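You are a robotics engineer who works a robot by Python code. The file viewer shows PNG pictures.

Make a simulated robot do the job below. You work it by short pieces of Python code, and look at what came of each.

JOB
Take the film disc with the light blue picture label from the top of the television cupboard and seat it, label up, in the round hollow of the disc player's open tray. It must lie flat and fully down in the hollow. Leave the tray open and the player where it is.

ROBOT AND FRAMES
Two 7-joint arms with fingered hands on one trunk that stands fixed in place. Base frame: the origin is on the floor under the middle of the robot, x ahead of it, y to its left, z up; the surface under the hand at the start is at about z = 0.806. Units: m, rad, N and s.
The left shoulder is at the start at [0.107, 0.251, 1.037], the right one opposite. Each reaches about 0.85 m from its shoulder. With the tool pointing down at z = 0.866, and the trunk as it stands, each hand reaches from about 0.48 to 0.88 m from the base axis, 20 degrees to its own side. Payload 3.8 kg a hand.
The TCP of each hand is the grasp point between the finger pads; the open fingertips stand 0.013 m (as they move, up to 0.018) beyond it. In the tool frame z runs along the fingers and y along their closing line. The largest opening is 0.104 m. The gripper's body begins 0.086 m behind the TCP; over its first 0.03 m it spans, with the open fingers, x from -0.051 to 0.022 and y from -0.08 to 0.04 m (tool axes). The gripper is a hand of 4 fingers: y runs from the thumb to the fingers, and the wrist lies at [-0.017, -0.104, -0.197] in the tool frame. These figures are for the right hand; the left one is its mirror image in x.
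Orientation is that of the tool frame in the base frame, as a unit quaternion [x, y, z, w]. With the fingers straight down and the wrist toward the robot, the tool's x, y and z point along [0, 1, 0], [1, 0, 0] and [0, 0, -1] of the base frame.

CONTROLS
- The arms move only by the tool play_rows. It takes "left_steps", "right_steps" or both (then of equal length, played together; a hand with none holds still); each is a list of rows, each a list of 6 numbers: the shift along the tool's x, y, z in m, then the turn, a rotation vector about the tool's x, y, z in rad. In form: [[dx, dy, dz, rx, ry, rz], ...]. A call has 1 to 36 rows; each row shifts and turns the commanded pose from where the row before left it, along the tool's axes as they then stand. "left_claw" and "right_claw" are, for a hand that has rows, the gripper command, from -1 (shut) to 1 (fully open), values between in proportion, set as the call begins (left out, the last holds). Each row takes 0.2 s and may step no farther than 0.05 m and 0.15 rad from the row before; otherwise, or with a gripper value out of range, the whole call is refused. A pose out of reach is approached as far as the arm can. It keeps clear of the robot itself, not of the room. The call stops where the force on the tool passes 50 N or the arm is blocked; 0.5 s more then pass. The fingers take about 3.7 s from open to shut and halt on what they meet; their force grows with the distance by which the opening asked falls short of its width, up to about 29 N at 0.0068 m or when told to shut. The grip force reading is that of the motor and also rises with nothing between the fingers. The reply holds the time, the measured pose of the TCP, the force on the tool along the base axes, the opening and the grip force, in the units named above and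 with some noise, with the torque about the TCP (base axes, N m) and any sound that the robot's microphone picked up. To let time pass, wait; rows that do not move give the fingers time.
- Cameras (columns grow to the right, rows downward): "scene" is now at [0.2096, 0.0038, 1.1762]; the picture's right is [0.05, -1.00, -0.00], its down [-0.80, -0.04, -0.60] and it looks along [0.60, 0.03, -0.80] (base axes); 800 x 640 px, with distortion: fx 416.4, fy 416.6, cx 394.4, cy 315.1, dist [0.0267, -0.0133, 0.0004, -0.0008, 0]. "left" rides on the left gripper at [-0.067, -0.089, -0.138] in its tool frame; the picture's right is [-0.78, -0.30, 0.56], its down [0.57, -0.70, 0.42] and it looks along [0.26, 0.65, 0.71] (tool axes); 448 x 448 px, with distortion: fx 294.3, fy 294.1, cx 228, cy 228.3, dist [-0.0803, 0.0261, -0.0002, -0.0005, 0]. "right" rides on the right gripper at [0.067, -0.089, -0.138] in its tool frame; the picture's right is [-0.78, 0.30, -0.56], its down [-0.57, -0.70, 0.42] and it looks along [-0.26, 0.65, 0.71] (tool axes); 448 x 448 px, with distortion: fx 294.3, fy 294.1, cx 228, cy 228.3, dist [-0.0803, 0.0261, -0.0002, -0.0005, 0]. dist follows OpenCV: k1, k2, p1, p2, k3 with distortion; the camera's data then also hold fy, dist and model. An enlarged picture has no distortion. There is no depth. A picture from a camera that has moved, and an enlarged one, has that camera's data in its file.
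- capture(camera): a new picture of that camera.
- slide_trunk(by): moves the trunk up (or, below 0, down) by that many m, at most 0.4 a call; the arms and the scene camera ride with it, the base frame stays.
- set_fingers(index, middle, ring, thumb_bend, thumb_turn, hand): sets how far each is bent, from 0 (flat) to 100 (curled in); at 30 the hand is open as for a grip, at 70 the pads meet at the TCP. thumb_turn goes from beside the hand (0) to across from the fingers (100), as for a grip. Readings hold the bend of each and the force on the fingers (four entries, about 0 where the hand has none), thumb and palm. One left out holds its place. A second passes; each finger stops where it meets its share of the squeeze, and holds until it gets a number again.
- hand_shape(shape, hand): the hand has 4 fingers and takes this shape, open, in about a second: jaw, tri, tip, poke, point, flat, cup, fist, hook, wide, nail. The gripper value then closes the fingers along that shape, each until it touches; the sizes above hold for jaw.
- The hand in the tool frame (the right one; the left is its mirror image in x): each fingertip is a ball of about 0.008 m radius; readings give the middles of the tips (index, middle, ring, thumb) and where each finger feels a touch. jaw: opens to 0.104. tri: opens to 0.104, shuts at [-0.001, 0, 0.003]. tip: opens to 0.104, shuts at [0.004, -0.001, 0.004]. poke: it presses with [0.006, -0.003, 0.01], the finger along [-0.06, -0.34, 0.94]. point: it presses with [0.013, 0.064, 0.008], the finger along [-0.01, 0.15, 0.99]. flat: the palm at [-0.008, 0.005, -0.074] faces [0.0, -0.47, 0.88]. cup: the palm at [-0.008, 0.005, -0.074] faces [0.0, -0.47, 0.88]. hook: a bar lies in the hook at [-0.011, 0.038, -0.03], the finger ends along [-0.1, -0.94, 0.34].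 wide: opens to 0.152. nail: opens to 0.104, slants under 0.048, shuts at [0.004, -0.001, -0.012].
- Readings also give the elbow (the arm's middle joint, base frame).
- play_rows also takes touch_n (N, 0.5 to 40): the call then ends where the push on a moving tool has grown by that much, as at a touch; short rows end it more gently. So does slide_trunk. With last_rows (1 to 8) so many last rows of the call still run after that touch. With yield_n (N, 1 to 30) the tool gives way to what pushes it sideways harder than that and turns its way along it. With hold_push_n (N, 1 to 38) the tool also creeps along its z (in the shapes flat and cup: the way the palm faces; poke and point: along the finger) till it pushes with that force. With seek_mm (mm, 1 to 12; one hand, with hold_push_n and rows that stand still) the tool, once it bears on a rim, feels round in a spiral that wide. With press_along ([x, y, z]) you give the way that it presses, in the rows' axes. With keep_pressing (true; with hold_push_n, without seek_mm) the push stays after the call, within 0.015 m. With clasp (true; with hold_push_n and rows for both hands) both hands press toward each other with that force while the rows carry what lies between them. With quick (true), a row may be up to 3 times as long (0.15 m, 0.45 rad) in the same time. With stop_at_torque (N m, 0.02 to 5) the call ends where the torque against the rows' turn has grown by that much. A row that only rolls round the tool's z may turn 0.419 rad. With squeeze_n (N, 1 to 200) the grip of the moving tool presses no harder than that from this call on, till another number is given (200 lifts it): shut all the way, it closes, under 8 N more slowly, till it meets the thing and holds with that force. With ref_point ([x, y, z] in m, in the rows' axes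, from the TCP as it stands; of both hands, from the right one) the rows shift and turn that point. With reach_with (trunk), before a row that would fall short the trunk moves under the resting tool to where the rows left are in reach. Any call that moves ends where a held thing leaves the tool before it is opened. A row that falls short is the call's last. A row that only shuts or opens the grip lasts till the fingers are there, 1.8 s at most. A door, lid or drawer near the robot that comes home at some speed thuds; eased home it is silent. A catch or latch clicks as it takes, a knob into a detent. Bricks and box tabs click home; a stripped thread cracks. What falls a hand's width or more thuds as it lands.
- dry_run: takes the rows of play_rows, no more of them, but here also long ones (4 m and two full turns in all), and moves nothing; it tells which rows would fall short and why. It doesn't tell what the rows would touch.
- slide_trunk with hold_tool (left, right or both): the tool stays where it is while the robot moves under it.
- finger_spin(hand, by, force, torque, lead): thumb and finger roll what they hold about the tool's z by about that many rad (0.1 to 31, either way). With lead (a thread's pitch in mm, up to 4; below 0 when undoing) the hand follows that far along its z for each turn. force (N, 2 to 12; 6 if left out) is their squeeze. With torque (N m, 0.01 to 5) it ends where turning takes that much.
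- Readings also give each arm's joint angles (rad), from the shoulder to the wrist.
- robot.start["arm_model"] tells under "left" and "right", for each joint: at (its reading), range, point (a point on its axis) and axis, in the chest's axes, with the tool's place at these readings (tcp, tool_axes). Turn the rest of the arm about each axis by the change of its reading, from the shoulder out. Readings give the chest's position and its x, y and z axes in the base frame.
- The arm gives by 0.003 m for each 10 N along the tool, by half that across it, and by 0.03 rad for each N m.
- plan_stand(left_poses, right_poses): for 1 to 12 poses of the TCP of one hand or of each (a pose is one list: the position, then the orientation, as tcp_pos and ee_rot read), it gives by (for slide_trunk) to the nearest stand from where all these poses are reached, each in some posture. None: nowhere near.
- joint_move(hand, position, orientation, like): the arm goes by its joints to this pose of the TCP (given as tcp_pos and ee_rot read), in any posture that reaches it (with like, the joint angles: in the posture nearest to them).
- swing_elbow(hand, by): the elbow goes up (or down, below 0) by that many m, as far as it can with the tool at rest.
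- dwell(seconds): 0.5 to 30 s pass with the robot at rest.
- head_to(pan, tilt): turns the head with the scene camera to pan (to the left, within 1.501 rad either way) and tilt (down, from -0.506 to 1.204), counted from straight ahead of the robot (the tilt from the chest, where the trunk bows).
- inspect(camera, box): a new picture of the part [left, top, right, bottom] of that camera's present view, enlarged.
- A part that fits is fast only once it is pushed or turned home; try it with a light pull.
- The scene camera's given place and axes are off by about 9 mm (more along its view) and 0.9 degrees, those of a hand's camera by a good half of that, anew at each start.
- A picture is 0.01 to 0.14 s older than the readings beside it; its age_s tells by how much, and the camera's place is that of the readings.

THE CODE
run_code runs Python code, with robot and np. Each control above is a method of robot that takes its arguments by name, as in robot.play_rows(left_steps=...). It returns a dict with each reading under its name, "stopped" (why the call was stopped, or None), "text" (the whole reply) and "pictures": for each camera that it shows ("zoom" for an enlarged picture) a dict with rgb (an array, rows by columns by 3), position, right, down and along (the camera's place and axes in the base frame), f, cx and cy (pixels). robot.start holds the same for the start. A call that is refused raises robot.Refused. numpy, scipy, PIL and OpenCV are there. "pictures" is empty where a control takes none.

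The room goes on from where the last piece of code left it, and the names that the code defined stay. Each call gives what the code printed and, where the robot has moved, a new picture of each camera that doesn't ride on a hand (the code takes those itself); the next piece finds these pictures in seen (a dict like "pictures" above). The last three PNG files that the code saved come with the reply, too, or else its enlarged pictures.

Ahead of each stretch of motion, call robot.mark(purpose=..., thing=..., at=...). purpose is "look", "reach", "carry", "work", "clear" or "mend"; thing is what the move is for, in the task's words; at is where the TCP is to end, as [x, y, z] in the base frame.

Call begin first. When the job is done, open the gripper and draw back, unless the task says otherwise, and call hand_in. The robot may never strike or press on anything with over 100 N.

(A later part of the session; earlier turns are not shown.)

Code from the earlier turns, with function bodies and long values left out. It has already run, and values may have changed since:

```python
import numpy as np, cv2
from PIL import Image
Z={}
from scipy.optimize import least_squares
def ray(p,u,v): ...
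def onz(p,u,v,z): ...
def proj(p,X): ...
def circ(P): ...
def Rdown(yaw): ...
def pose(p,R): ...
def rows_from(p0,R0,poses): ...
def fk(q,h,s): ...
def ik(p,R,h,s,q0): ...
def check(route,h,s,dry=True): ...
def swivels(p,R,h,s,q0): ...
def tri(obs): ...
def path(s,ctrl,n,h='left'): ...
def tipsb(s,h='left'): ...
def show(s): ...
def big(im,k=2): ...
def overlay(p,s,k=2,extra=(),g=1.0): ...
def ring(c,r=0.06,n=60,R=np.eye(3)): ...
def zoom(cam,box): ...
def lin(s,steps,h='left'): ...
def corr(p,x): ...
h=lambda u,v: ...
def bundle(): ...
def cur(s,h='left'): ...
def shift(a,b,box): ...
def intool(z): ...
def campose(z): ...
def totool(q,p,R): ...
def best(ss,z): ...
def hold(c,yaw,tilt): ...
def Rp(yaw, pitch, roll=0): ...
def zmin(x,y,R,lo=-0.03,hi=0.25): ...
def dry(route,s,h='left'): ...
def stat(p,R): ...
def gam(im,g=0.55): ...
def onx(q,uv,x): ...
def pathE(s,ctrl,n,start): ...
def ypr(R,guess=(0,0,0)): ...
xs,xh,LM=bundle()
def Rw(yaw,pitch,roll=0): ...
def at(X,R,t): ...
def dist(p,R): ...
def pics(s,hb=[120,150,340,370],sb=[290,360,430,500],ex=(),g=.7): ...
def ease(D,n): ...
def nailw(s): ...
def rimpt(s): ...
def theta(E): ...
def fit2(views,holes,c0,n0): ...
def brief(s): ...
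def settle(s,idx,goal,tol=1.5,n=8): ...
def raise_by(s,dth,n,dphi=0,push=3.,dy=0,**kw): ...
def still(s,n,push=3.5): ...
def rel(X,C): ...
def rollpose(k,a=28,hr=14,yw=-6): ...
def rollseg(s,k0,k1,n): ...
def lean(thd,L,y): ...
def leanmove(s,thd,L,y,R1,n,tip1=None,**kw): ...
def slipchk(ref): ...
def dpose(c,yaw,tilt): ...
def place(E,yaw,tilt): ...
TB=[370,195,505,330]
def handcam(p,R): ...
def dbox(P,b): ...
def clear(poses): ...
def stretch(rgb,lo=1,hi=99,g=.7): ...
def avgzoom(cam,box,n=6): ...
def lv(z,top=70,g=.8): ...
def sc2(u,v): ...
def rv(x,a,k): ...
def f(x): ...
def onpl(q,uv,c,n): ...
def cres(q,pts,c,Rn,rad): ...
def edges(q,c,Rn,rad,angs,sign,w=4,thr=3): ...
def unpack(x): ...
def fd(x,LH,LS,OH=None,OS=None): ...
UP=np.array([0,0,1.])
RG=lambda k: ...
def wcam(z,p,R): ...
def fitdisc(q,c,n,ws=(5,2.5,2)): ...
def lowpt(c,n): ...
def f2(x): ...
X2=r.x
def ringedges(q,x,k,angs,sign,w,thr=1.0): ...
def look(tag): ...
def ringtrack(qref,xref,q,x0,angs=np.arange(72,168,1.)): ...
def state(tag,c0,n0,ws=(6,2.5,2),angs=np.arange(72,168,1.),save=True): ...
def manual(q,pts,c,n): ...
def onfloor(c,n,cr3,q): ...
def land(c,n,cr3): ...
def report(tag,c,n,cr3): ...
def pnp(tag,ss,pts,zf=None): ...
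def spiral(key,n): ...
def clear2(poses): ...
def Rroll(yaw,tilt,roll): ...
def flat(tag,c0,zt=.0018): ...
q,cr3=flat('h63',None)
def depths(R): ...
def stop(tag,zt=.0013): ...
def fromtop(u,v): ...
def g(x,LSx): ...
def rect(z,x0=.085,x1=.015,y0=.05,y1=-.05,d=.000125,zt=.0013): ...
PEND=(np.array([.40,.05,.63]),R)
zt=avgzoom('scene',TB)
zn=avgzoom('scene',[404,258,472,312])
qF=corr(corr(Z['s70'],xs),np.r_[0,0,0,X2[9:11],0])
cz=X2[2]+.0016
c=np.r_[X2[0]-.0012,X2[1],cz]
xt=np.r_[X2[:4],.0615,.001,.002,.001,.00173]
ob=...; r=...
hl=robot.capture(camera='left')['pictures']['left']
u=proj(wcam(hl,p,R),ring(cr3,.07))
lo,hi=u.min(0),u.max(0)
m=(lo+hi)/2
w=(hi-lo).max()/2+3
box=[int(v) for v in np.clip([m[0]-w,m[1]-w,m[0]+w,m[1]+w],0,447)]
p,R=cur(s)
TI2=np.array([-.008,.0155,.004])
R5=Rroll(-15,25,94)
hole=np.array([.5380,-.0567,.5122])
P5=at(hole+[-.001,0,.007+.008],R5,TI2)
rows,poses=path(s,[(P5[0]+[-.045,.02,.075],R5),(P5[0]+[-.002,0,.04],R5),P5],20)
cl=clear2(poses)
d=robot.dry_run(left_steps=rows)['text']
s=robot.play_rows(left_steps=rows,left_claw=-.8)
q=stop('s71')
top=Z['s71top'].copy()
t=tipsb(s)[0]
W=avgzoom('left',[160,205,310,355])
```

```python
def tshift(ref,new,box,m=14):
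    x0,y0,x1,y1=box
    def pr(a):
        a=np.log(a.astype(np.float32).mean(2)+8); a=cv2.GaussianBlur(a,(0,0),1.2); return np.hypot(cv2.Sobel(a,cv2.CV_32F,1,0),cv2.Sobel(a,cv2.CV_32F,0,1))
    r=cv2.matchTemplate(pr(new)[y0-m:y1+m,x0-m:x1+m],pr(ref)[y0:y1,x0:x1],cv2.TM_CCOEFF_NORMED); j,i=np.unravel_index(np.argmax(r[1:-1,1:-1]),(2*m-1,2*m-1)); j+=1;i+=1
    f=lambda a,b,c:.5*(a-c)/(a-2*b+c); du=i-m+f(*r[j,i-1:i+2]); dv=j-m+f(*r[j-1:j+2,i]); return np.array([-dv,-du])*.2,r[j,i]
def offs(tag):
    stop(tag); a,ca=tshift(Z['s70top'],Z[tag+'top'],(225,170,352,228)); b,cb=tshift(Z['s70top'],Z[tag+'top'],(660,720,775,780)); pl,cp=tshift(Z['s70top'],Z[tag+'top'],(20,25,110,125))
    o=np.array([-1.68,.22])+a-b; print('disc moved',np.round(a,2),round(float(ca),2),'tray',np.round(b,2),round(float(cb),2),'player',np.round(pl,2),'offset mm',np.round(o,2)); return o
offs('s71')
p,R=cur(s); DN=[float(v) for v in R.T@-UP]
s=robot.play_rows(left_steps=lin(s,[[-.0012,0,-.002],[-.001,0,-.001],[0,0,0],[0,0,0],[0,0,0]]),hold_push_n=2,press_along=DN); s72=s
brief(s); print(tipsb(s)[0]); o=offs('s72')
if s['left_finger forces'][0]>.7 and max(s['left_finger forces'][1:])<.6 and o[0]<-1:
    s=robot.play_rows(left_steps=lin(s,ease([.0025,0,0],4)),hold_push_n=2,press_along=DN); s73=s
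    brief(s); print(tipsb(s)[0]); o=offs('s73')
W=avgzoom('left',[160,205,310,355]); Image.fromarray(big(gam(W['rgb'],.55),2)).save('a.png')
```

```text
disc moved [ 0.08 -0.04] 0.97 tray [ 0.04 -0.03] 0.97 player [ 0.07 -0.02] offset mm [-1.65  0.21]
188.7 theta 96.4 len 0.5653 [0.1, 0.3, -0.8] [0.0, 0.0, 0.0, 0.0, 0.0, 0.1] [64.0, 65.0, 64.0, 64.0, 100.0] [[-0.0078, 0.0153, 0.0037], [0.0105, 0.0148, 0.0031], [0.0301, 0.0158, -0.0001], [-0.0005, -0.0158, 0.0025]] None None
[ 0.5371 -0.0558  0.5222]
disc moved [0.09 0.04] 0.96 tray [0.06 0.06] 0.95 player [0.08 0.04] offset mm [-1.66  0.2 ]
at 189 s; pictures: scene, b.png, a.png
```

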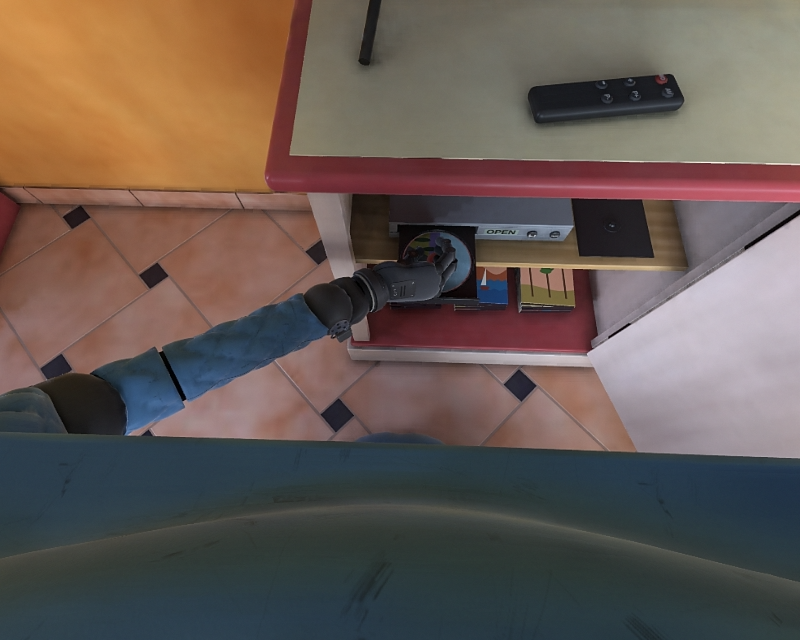

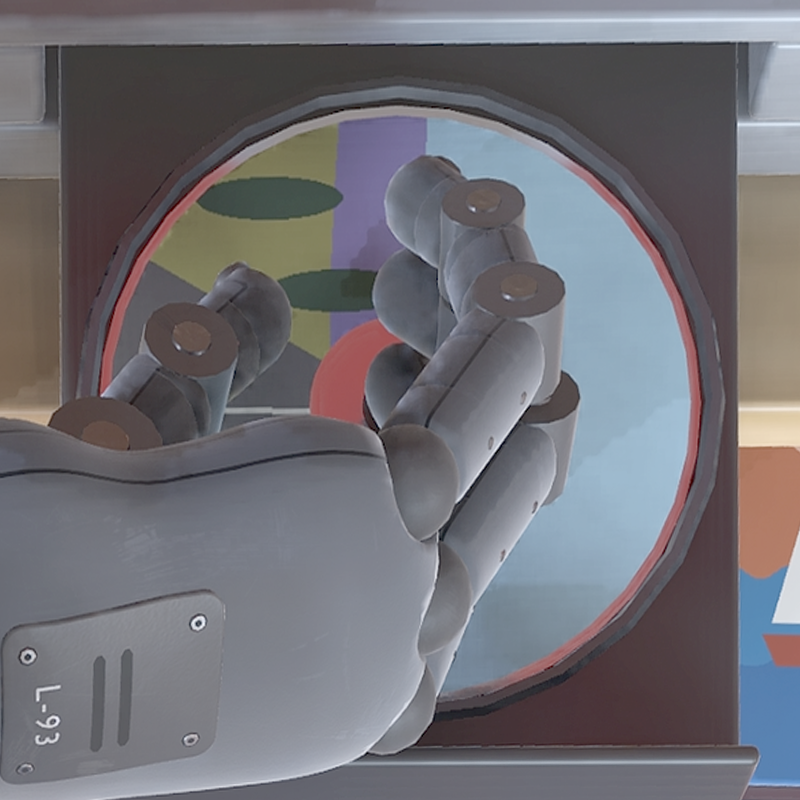

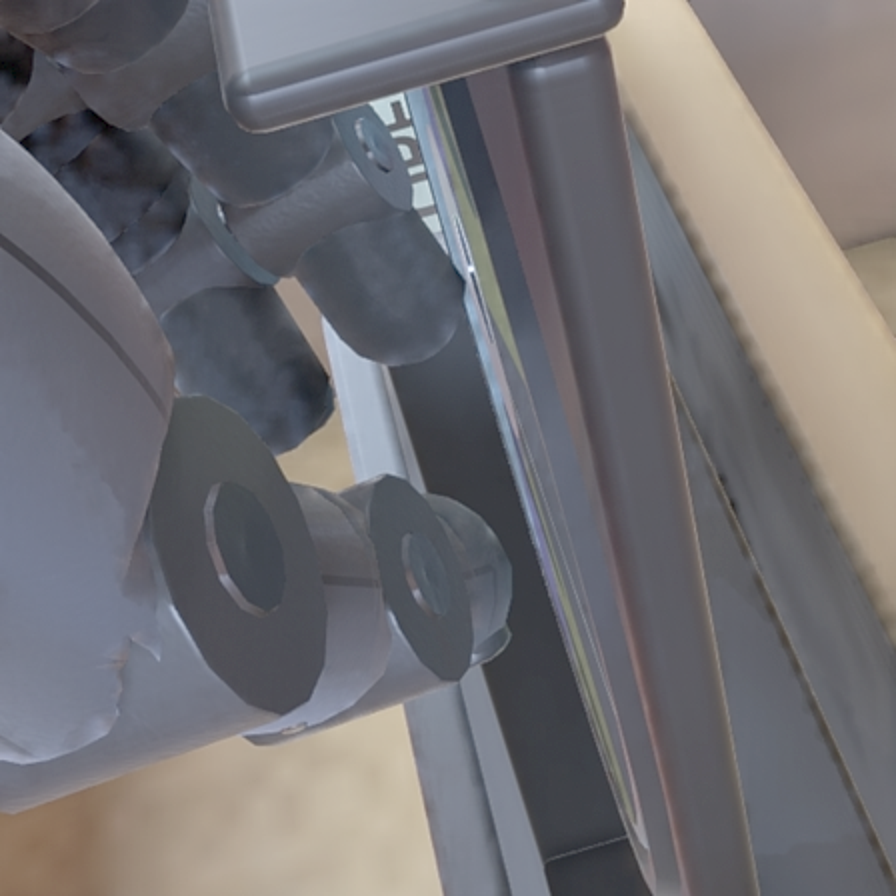

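```python
s=robot.play_rows(left_steps=[[0,0,0,0,0,0]]*4,hold_push_n=2,press_along=DN); s72=s
brief(s); print(tipsb(s)[0]); o=offs('s72')
if s['left_finger forces'][0]>.5 and max(s['left_finger forces'][1:])<.6 and o[0]<-1:
    s=robot.play_rows(left_steps=lin(s,ease([.0025,0,0],4)),hold_push_n=2,press_along=DN); s73=s
    brief(s); print(tipsb(s)[0]); o=offs('s73')
W=avgzoom('left',[195,215,285,305]); Image.fromarray(big(gam(W['rgb'],.55),2)).save('a.png')
```

```text
190.0 theta 96.3 len 0.5633 [-0.4, -0.5, 0.6] [1.1, 0.0, 0.0, 0.1, 0.0, 0.0] [64.0, 65.0, 64.0, 64.0, 100.0] [[-0.0078, 0.0153, 0.0037], [0.0105, 0.0148, 0.0031], [0.0301, 0.0158, -0.0001], [-0.0005, -0.0158, 0.0025]] [[-0.0116, 0.0159, 0.0126], None, None, None] None
[ 0.5363 -0.0561  0.52  ]
disc moved [-0.01 -0.06] 0.99 tray [-0.01 -0.04] 0.98 player [-0.03 -0.05] offset mm [-1.68  0.2 ]
191.1 theta 96.8 len 0.5637 [0.1, -0.7, 4.2] [4.2, 0.0, 0.0, 0.0, 0.1, 0.1] [64.0, 65.0, 64.0, 64.0, 100.0] [[-0.0081, 0.0146, 0.0056], [0.0105, 0.0148, 0.0031], [0.0301, 0.0158, -0.0001], [-0.0005, -0.0158, 0.0025]] [[-0.0119, 0.0159, 0.0135], None, None, None] None
[ 0.5421 -0.0551  0.5191]
disc moved [2.03 0.03] 0.95 tray [2.06 0.06] 0.95 player [0.05 0.06] offset mm [-1.71  0.19]
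at 191 s; pictures: scene, b.png, a.png
```

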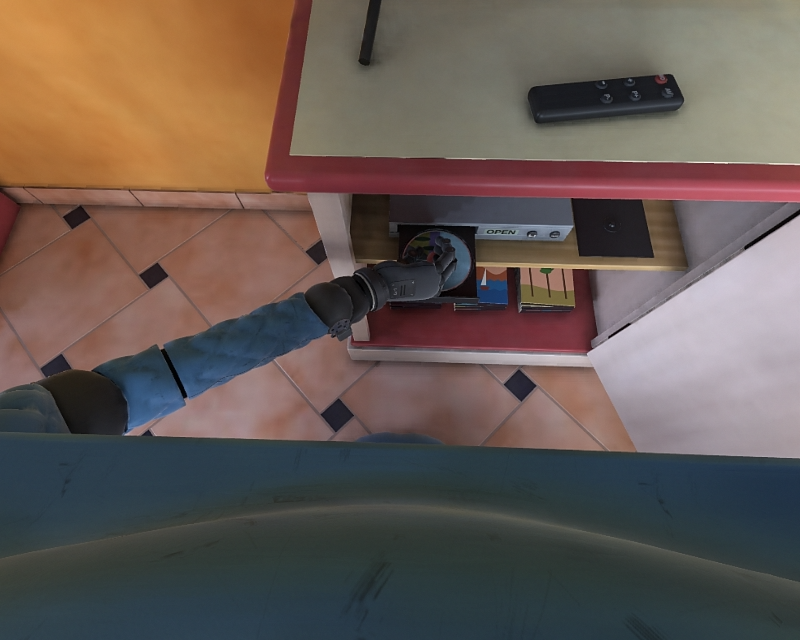

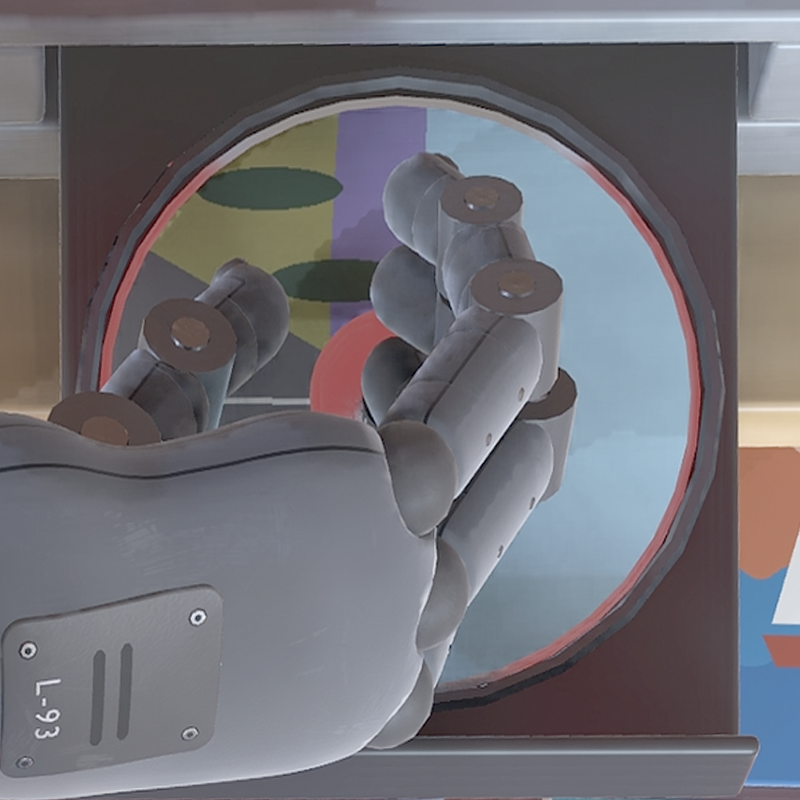

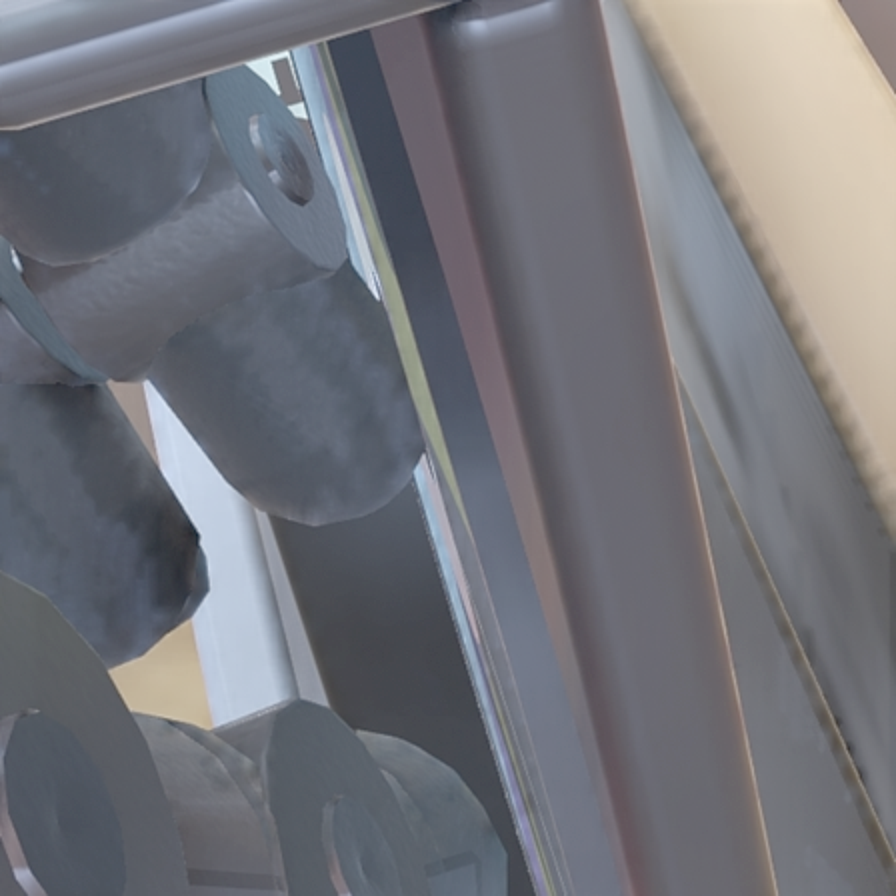

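```python
robot.mark(purpose='mend',thing="disc player's open tray",at=[float(v) for v in np.round(cur(s)[0]+[-.0022,0,0],3)])
s=robot.play_rows(left_steps=lin(s,ease([-.0022,0,0],4)),hold_push_n=3,press_along=DN); s74=s
brief(s); print(cur(s)[0],tipsb(s)[0]); o=offs('s74')
W=avgzoom('left',[195,215,285,305]); Z['h74']=W; Image.fromarray(big(gam(W['rgb'],.55),2)).save('a.png')
```

```text
192.4 theta 96.4 len 0.5629 [-0.6, 0.0, 3.3] [2.5, 0.0, 0.1, 0.0, 0.0, 0.0] [64.0, 65.0, 64.0, 64.0, 100.0] [[-0.008, 0.0154, 0.0037], [0.0105, 0.0148, 0.0031], [0.0301, 0.0158, -0.0001], [-0.0005, -0.0158, 0.0025]] [[-0.0132, 0.0165, 0.0119], None, None, None] None
[ 0.5406 -0.0397  0.5274] [ 0.5369 -0.0552  0.5196]
disc moved [ 1.83 -0.07] 0.96 tray [ 1.83 -0.02] 0.97 player [-0.   -0.04] offset mm [-1.68  0.17]
at 192 s; pictures: scene, b.png, a.png
```

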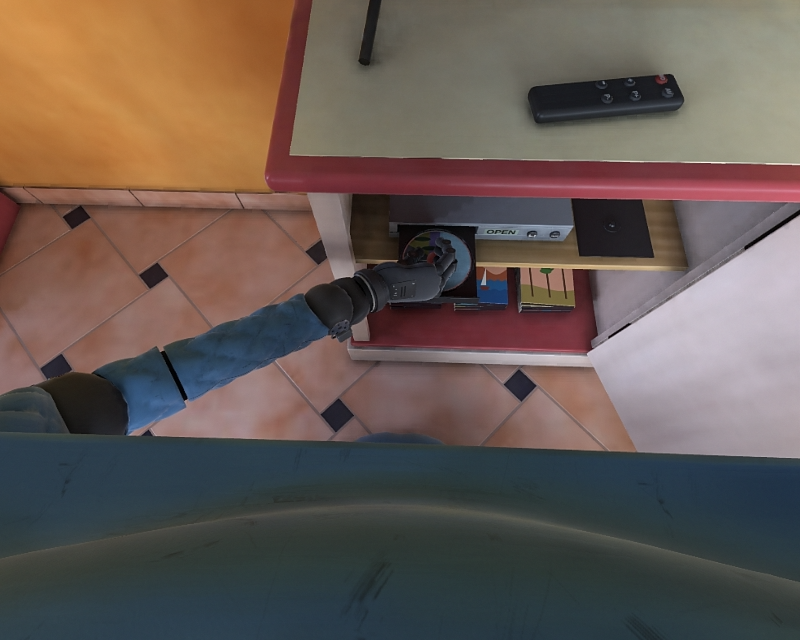

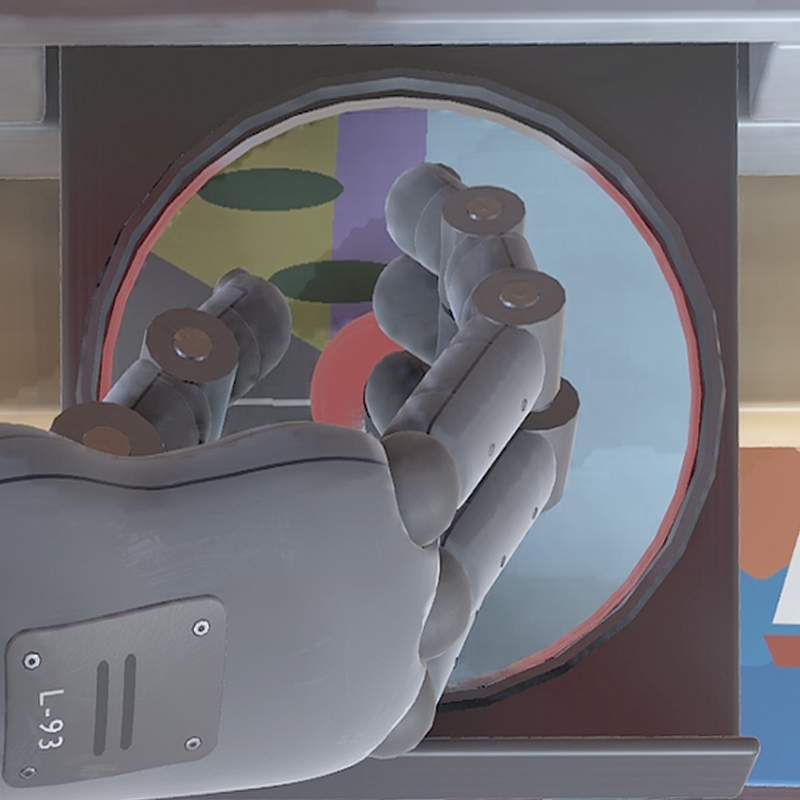

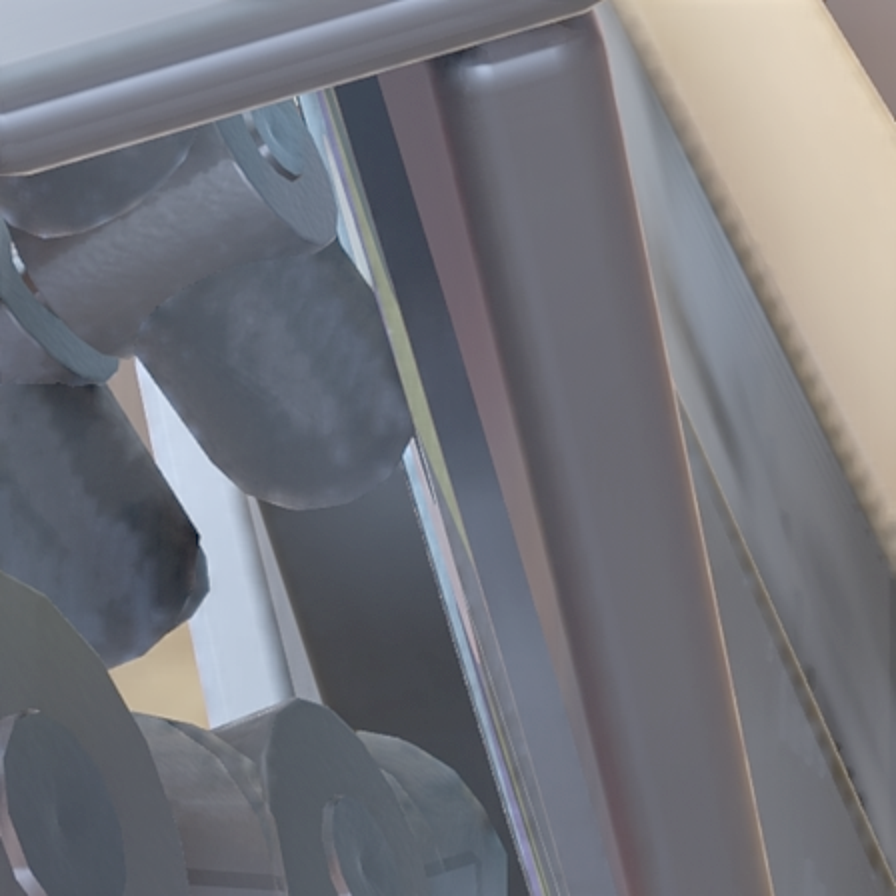

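```python
def offs(tag):
    stop(tag); a,ca=tshift(Z['s70top'],Z[tag+'top'],(225,170,352,228),m=36); b,cb=tshift(Z['s70top'],Z[tag+'top'],(660,715,768,768),m=30); pl,cp=tshift(Z['s70top'],Z[tag+'top'],(20,25,110,125))
    o=np.array([-1.68,.22])+a-b; print('disc moved',np.round(a,2),round(float(ca),2),'tray',np.round(b-pl,2),round(float(cb),2),'offset mm',np.round(o,2)); return o,(b-pl)[0]
robot.mark(purpose='mend',thing='film disc with the light blue picture label',at=[float(v) for v in np.round(cur(s)[0]+[.005,0,0],3)])
s=robot.play_rows(left_steps=lin(s,[[0,0,.0003],[0,0,0]]+list(ease([.0035,0,0],4))),hold_push_n=1,press_along=DN); s75=s
brief(s); print(cur(s)[0],tipsb(s)[0]); o,tr=offs('s75')
W=avgzoom('left',[195,215,285,305]); Z['h75']=W; Image.fromarray(big(gam(W['rgb'],.55),2)).save('a.png')
```

```text
194.0 theta 96.7 len 0.5639 [-1.0, 0.1, 0.6] [1.3, 0.1, 0.0, 0.0, 0.0, 0.0] [64.0, 65.0, 64.0, 64.0, 100.0] [[-0.0078, 0.0155, 0.0036], [0.0105, 0.0148, 0.0031], [0.0301, 0.0158, -0.0001], [-0.0005, -0.0158, 0.0025]] [[-0.0122, 0.0156, 0.0134], None, None, None] None
[ 0.5436 -0.0412  0.5276] [ 0.5399 -0.0568  0.5201]
disc moved [ 2.51 -0.29] 0.92 tray [1.9  0.01] 0.97 offset mm [-1.14 -0.03]
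at 194 s; pictures: scene, b.png, a.png
```

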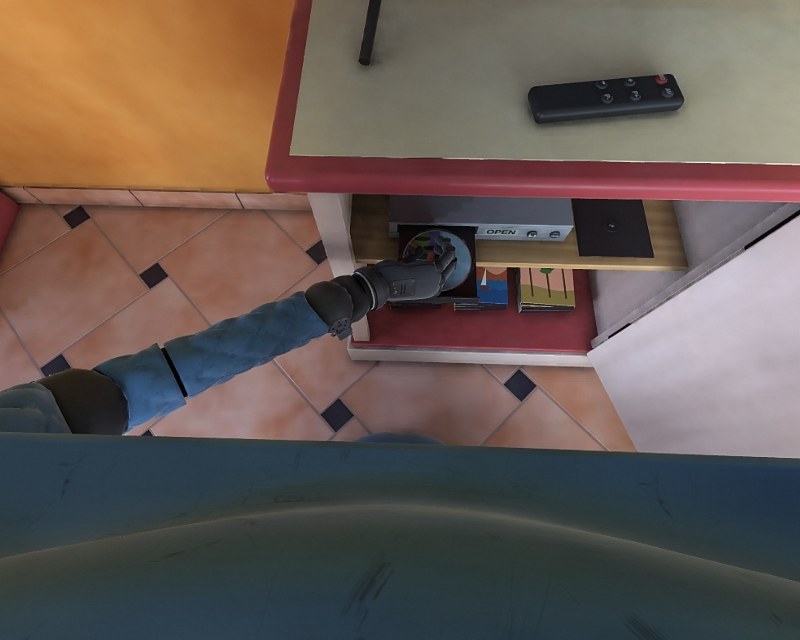

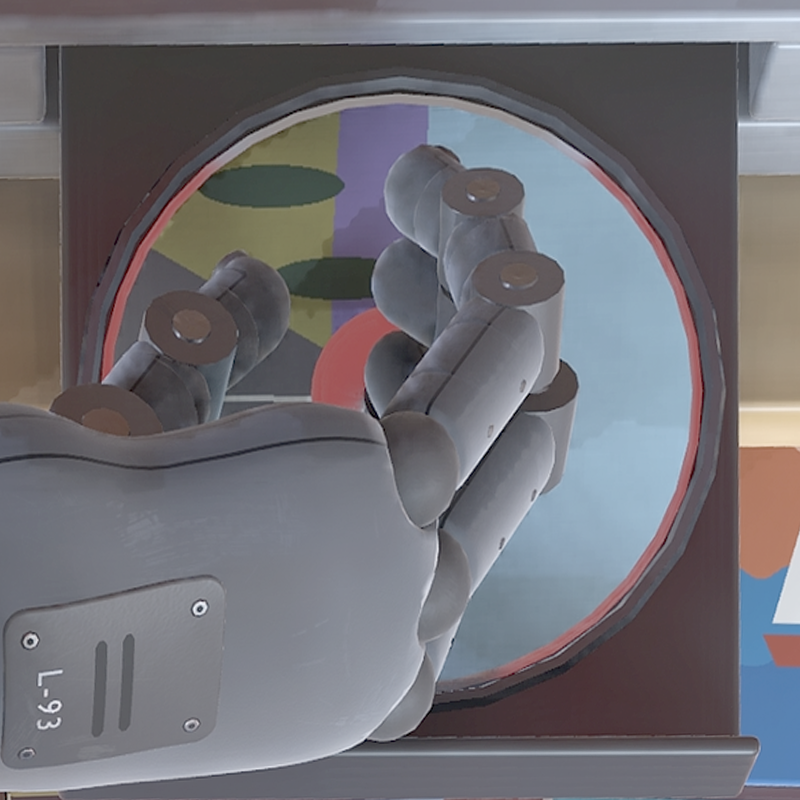

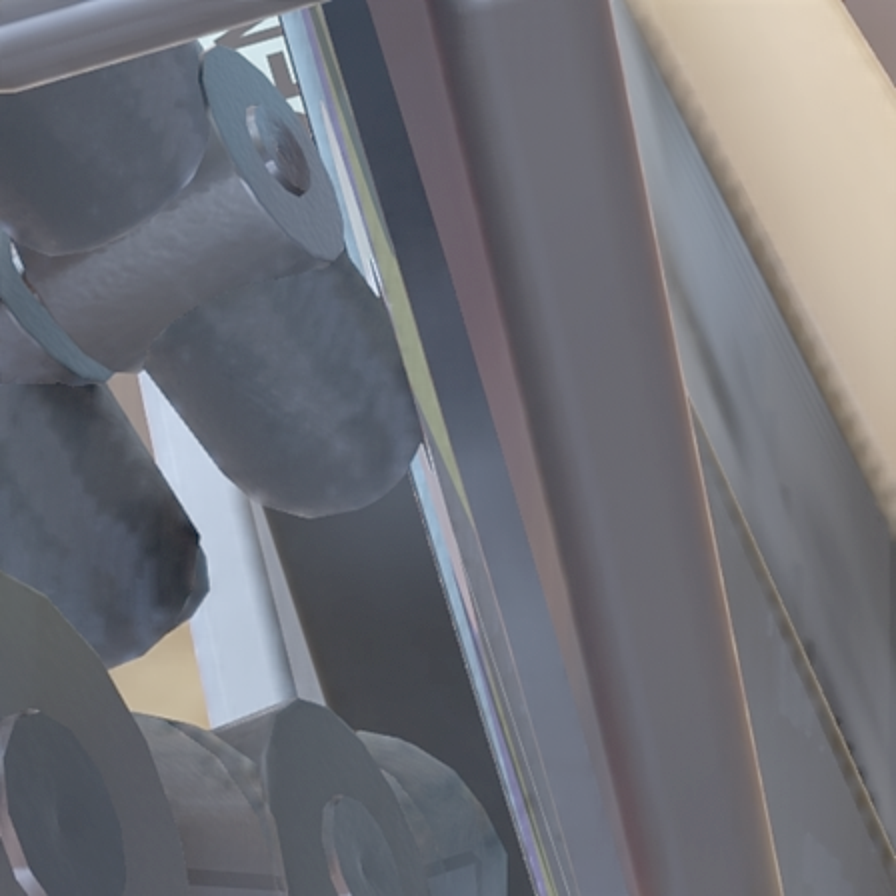

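```python
s=robot.play_rows(left_steps=lin(s,[[.0006,.0001,0]]*2),hold_push_n=1,press_along=DN); s76=s
brief(s); print(cur(s)[0],tipsb(s)[0]); o,tr=offs('s76')
```

```text
194.9 theta 96.8 len 0.5637 [-0.3, -0.6, -1.3] [0.1, 0.1, 0.0, 0.0, 0.1, 0.0] [65.0, 65.0, 64.0, 64.0, 100.0] [[-0.0076, 0.0152, 0.0038], [0.0105, 0.0148, 0.0031], [0.0301, 0.0158, -0.0001], [-0.0005, -0.0158, 0.0025]] None None
[ 0.5444 -0.0393  0.528 ] [ 0.541  -0.0546  0.5205]
disc moved [ 2.78 -0.32] 0.96 tray [1.89 0.01] 0.96 offset mm [-0.86 -0.07]
at 195 s; pictures: scene, b.png
```

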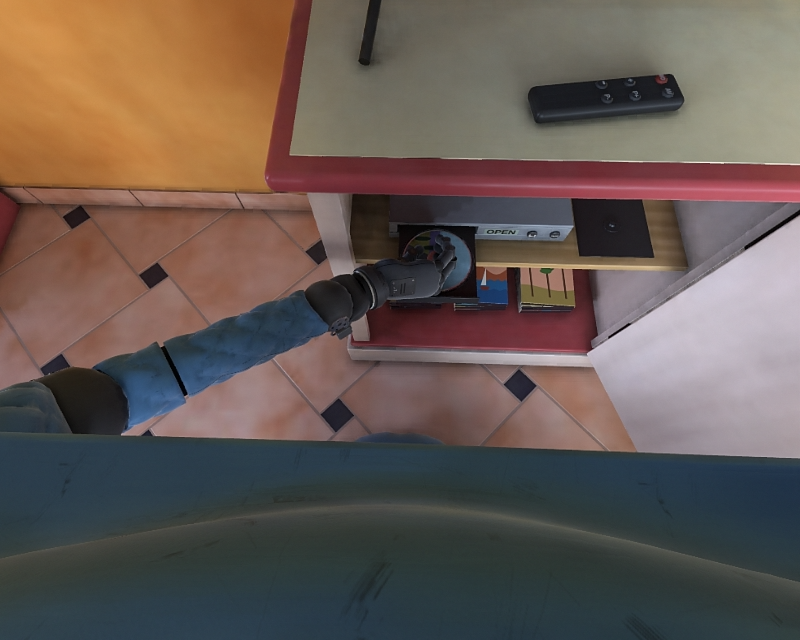

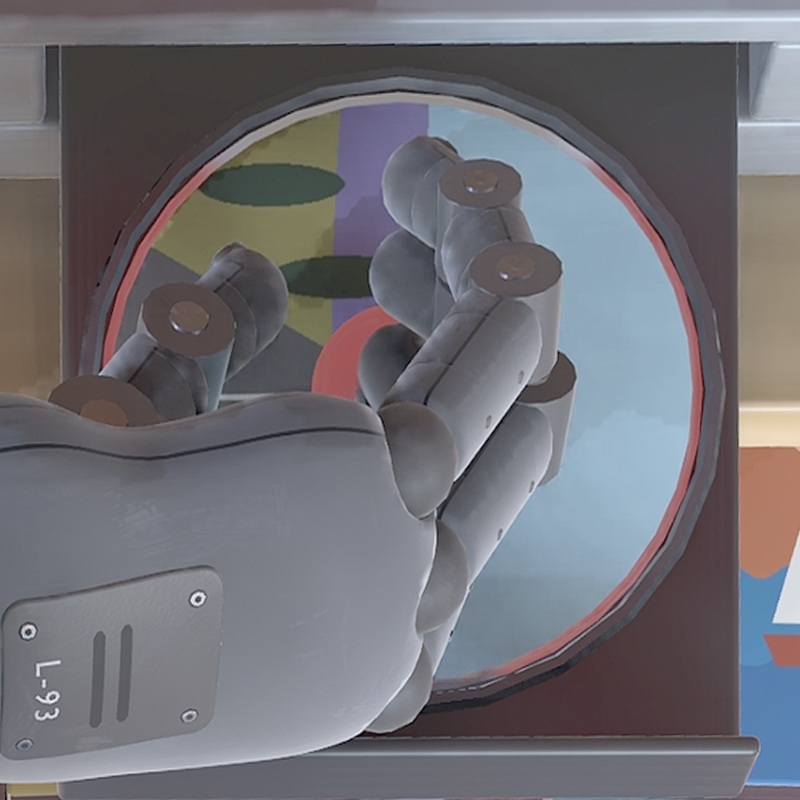

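```python
s=robot.play_rows(left_steps=lin(s,[[.0004,-.0001,-.0002]]*2)); s77=s
brief(s); print(cur(s)[0],tipsb(s)[0]); o,tr=offs('s77')
if abs(o[0])<.95 and tr<2.6:
    robot.mark(purpose='mend',thing="disc player's open tray",at=[float(v) for v in np.round(cur(s)[0]+[-.003,0,-.001],3)])
    s=robot.play_rows(left_steps=lin(s,[[-.0005,0,0],[0,0,0],[0,0,0]]+list(ease([-.0025,0,0],4))),hold_push_n=5,press_along=DN); s78=s
    brief(s); print(cur(s)[0],tipsb(s)[0]); o,tr=offs('s78')
W=avgzoom('left',[160,205,310,355]); Image.fromarray(big(gam(W['rgb'],.55),2)).save('a.png')
```

```text
195.6 theta 97.0 len 0.5641 [-0.6, 0.8, -0.2] [0.1, 0.0, 0.0, 0.0, 0.0, 0.0] [64.0, 65.0, 64.0, 64.0, 100.0] [[-0.0077, 0.0158, 0.0036], [0.0105, 0.0148, 0.0031], [0.0301, 0.0158, -0.0001], [-0.0005, -0.0158, 0.0025]] None None
[ 0.5462 -0.0404  0.5278] [ 0.5425 -0.0563  0.5203]
disc moved [ 4.23 -1.45] 0.95 tray [1.89 0.  ] 0.97 offset mm [ 0.58 -1.19]
197.3 theta 96.7 len 0.5641 [0.6, 0.0, 3.5] [3.9, 0.1, 0.0, 0.0, 0.0, 0.0] [65.0, 65.0, 64.0, 64.0, 100.0] [[-0.008, 0.0149, 0.0044], [0.0105, 0.0148, 0.0031], [0.0301, 0.0158, -0.0001], [-0.0005, -0.0158, 0.0025]] [[-0.0121, 0.016, 0.0125], None, None, None] None
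[ 0.5434 -0.0409  0.5278] [ 0.5405 -0.0561  0.5197]
disc moved [ 2.94 -1.52] 0.95 tray [0.36 0.01] 0.97 offset mm [ 0.87 -1.35]
at 197 s; pictures: scene, b.png, a.png
```

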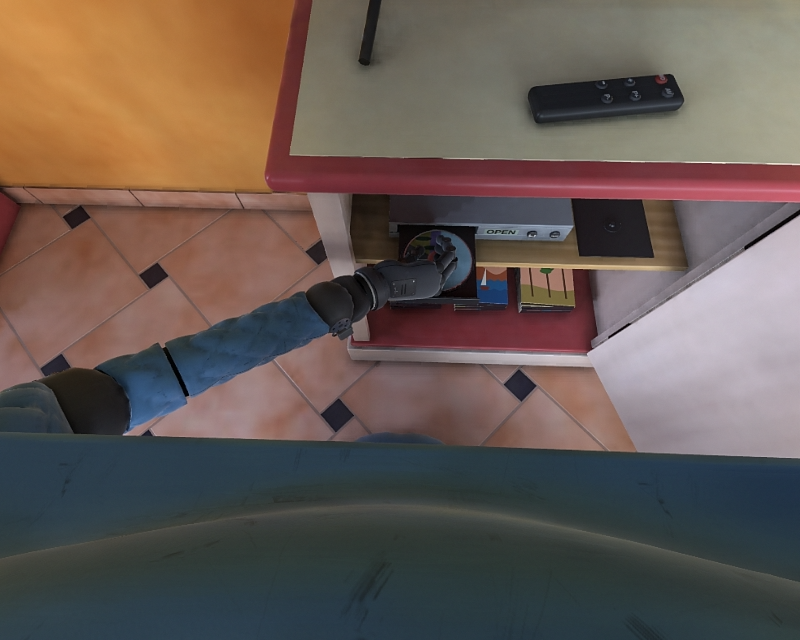

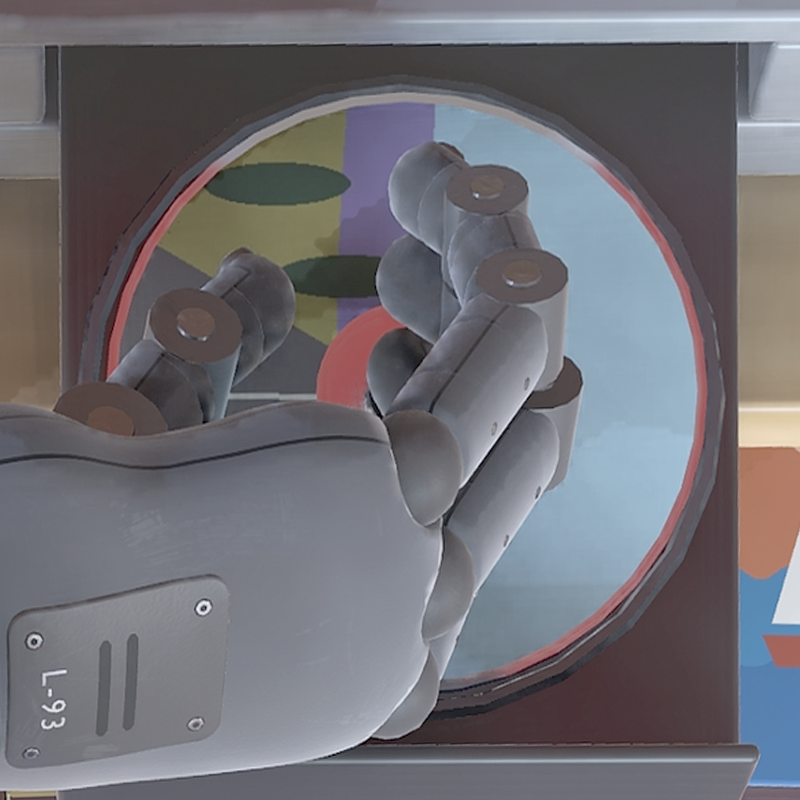

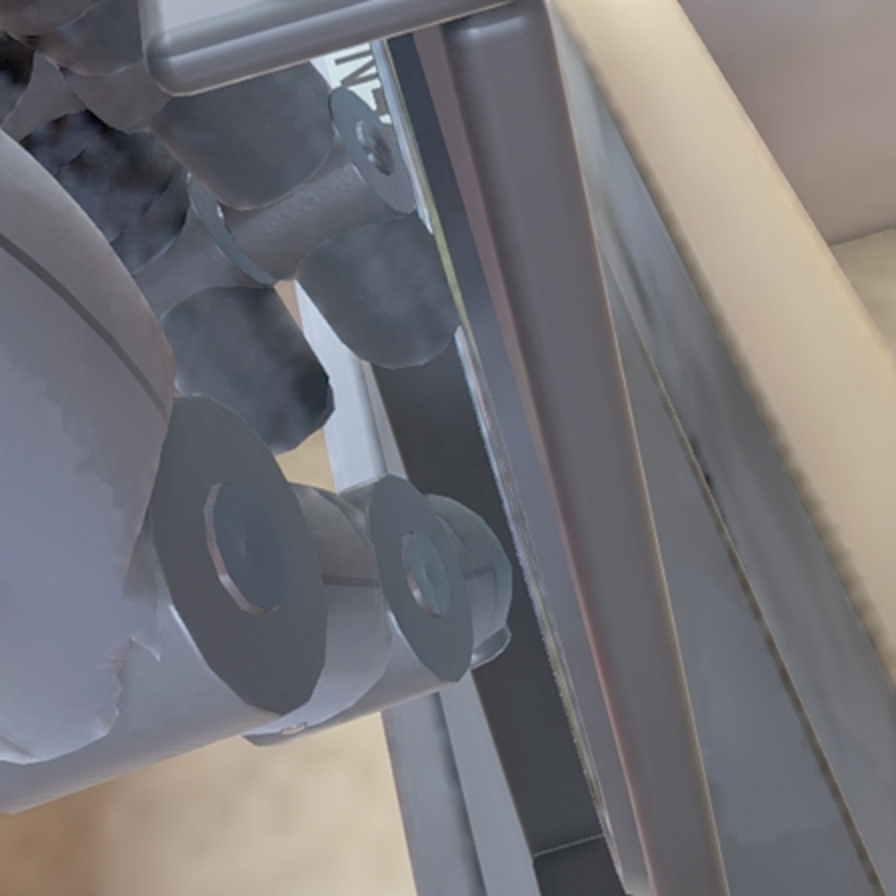

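```python
dirn=np.r_[-o/np.linalg.norm(o),0]
robot.mark(purpose='mend',thing='film disc with the light blue picture label',at=[float(v) for v in np.round(cur(s)[0]+.0045*dirn,3)])
s=robot.play_rows(left_steps=lin(s,ease(.004*dirn,6)),hold_push_n=1.8,press_along=DN); s79=s
brief(s); print(cur(s)[0],tipsb(s)[0]); o,tr=offs('s79')
```

```text
198.7 theta 96.5 len 0.5614 [-0.6, -2.1, 2.8] [3.5, 0.0, 0.0, 0.0, 0.0, 0.0] [63.0, 65.0, 64.0, 64.0, 100.0] [[-0.0083, 0.0159, 0.0056], [0.0105, 0.0148, 0.0031], [0.0301, 0.0158, -0.0001], [-0.0005, -0.0158, 0.0025]] [[-0.0124, 0.0174, 0.0127], None, None, None] None
[ 0.5412 -0.0374  0.5264] [ 0.539  -0.0538  0.5176]
disc moved [ 2.61 -1.45] 0.96 tray [0.05 0.01] 0.97 offset mm [ 0.89 -1.28]
at 199 s; pictures: scene, b.png
```

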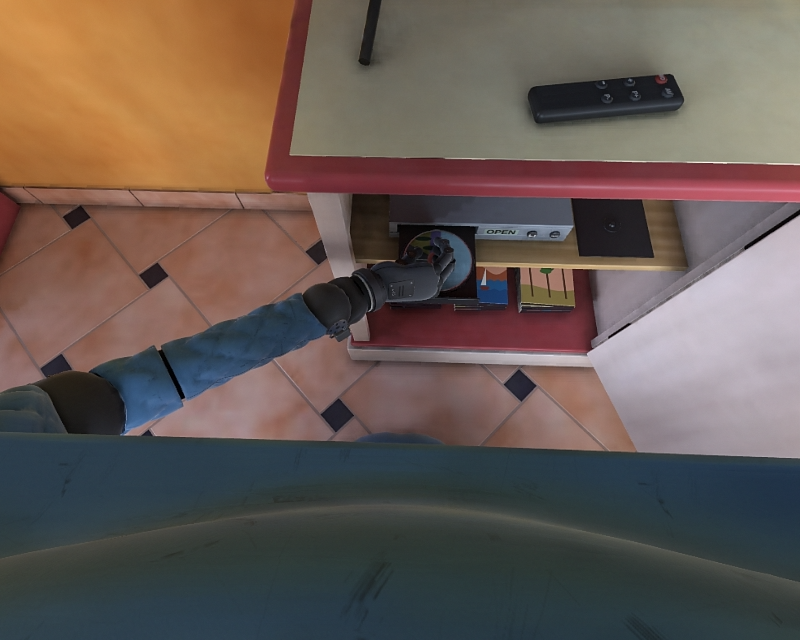

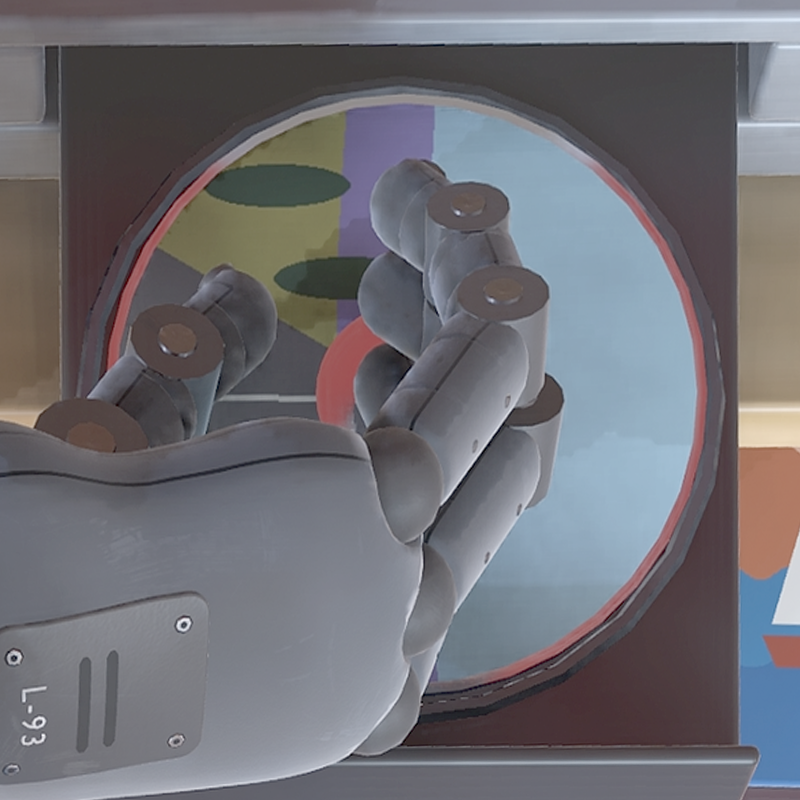

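```python
s=robot.play_rows(left_steps=lin(s,[[0,.0003,.0003],[0,.0002,.0004],[0,0,.0004]])); s80=s
brief(s); print(cur(s)[0],tipsb(s)[0]); o,tr=offs('s80')
W=avgzoom('left',[195,215,285,305]); Image.fromarray(big(gam(W['rgb'],.55),2)).save('a.png')
```

```text
199.4 theta 96.6 len 0.5617 [0.9, -0.6, 1.8] [2.1, 0.1, 0.0, 0.1, 0.0, 0.1] [64.0, 65.0, 64.0, 64.0, 100.0] [[-0.0083, 0.0157, 0.0049], [0.0105, 0.0148, 0.0031], [0.0301, 0.0158, -0.0001], [-0.0005, -0.0158, 0.0025]] [[-0.0122, 0.0143, 0.0122], None, None, None] None
[ 0.5418 -0.0367  0.5269] [ 0.539  -0.0528  0.5184]
disc moved [ 2.59 -0.22] 0.95 tray [0.14 0.01] 0.97 offset mm [0.74 0.  ]
at 200 s; pictures: scene, b.png, a.png
```

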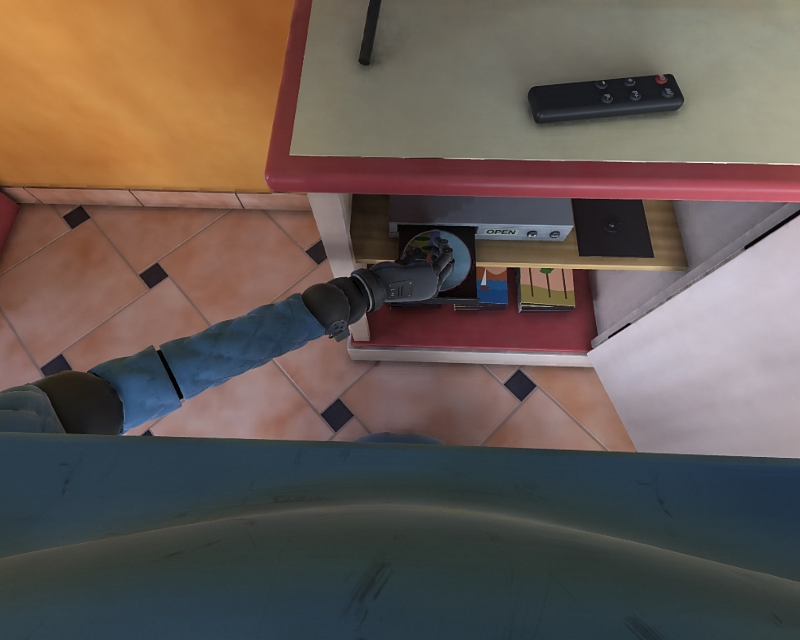

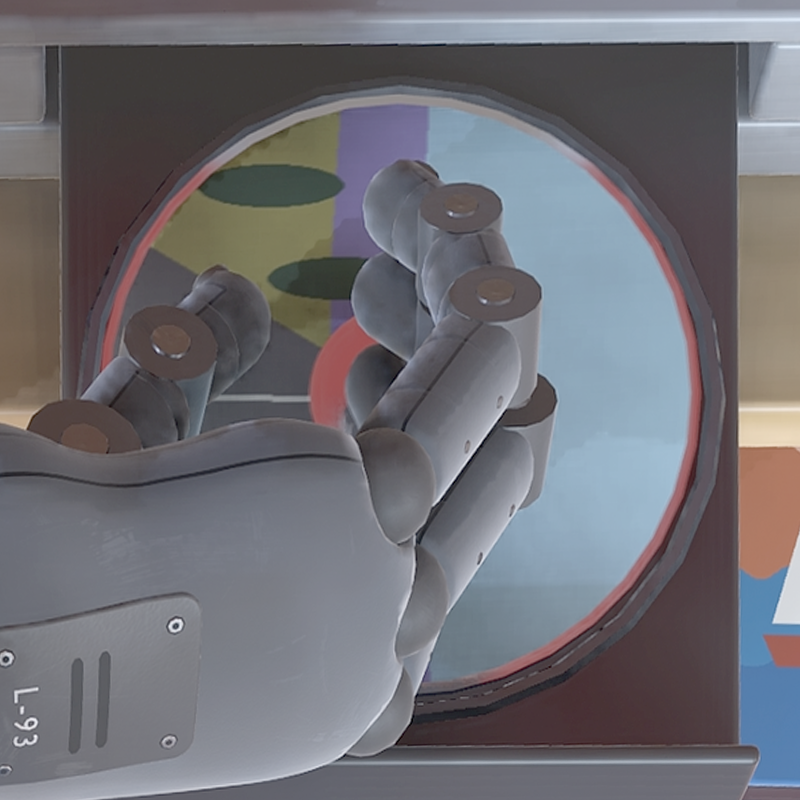

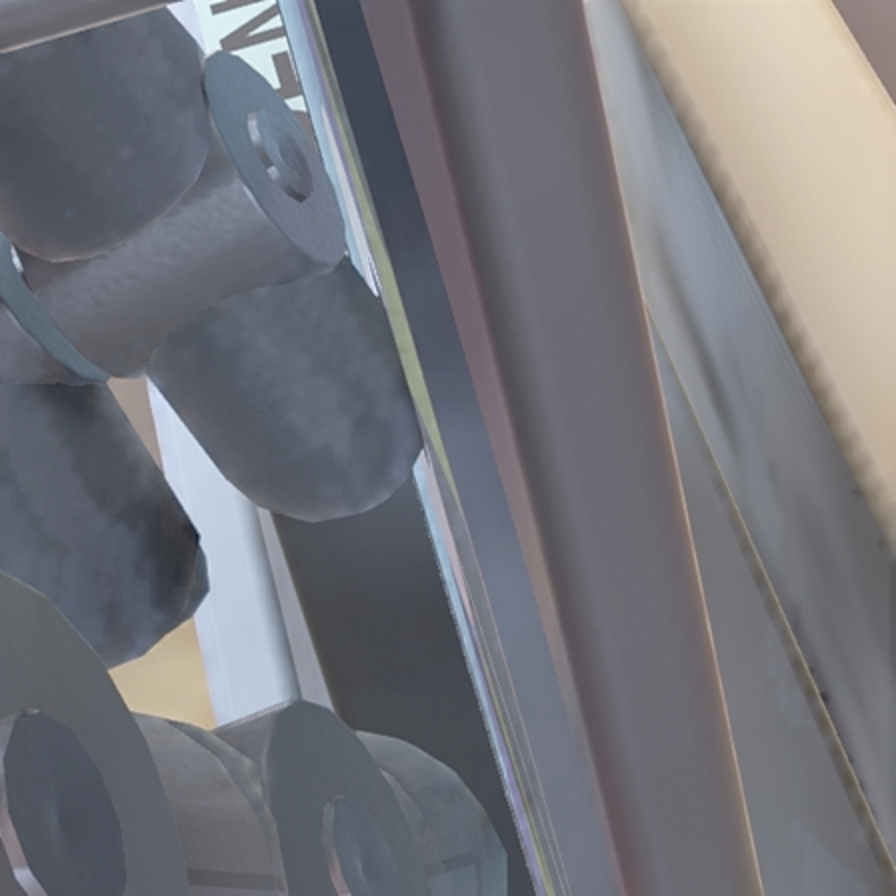

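```python
robot.mark(purpose='clear',thing='film disc with the light blue picture label',at=[.39,.06,.63])
s=robot.play_rows(left_steps=lin(s,[[.0001,-.0004,.0012],[.0001,-.0004,.0025],[0,-.0002,.005],[0,0,.007],[0,0,.005]])); s81=s
brief(s); print(cur(s)[0]); o,tr=offs('s81')
W=avgzoom('left',[205,170,405,370]); Z['h81']=W; Image.fromarray(big(gam(W['rgb'],.55),2)).save('a.png')
if np.linalg.norm(o)<1.1 and tr<1:
    p,R=cur(s); rows,poses=path(s,[(p+[-.02,.005,.055],R),(np.array([.39,.06,.63]),R)],16); cl=clear2(poses); d=robot.dry_run(left_steps=rows)['text']; print(cl,d.split('\n')[0])
    assert d.startswith('every row') and min(list(cl.values())+[1])>.02
    s=robot.play_rows(left_steps=rows,left_claw=1); s82=s
    brief(s); print(cur(s)[0],s['stopped'],s['left_finger_gap']); o,tr=offs('s82')
```

```text
201.0 theta 96.2 len 0.5818 [0.6, 0.1, 0.7] [0.0, 0.0, 0.0, 0.0, 0.1, 0.0] [64.0, 65.0, 64.0, 64.0, 100.0] [[-0.0083, 0.0157, 0.0049], [0.0105, 0.0148, 0.0031], [0.0301, 0.0158, -0.0001], [-0.0005, -0.0158, 0.0025]] None None
[ 0.5409 -0.0354  0.5485]
disc moved [2.27 0.9 ] 0.86 tray [0.12 0.  ] 0.98 offset mm [0.4  1.07]
at 201 s; pictures: scene, b.png, a.png
```

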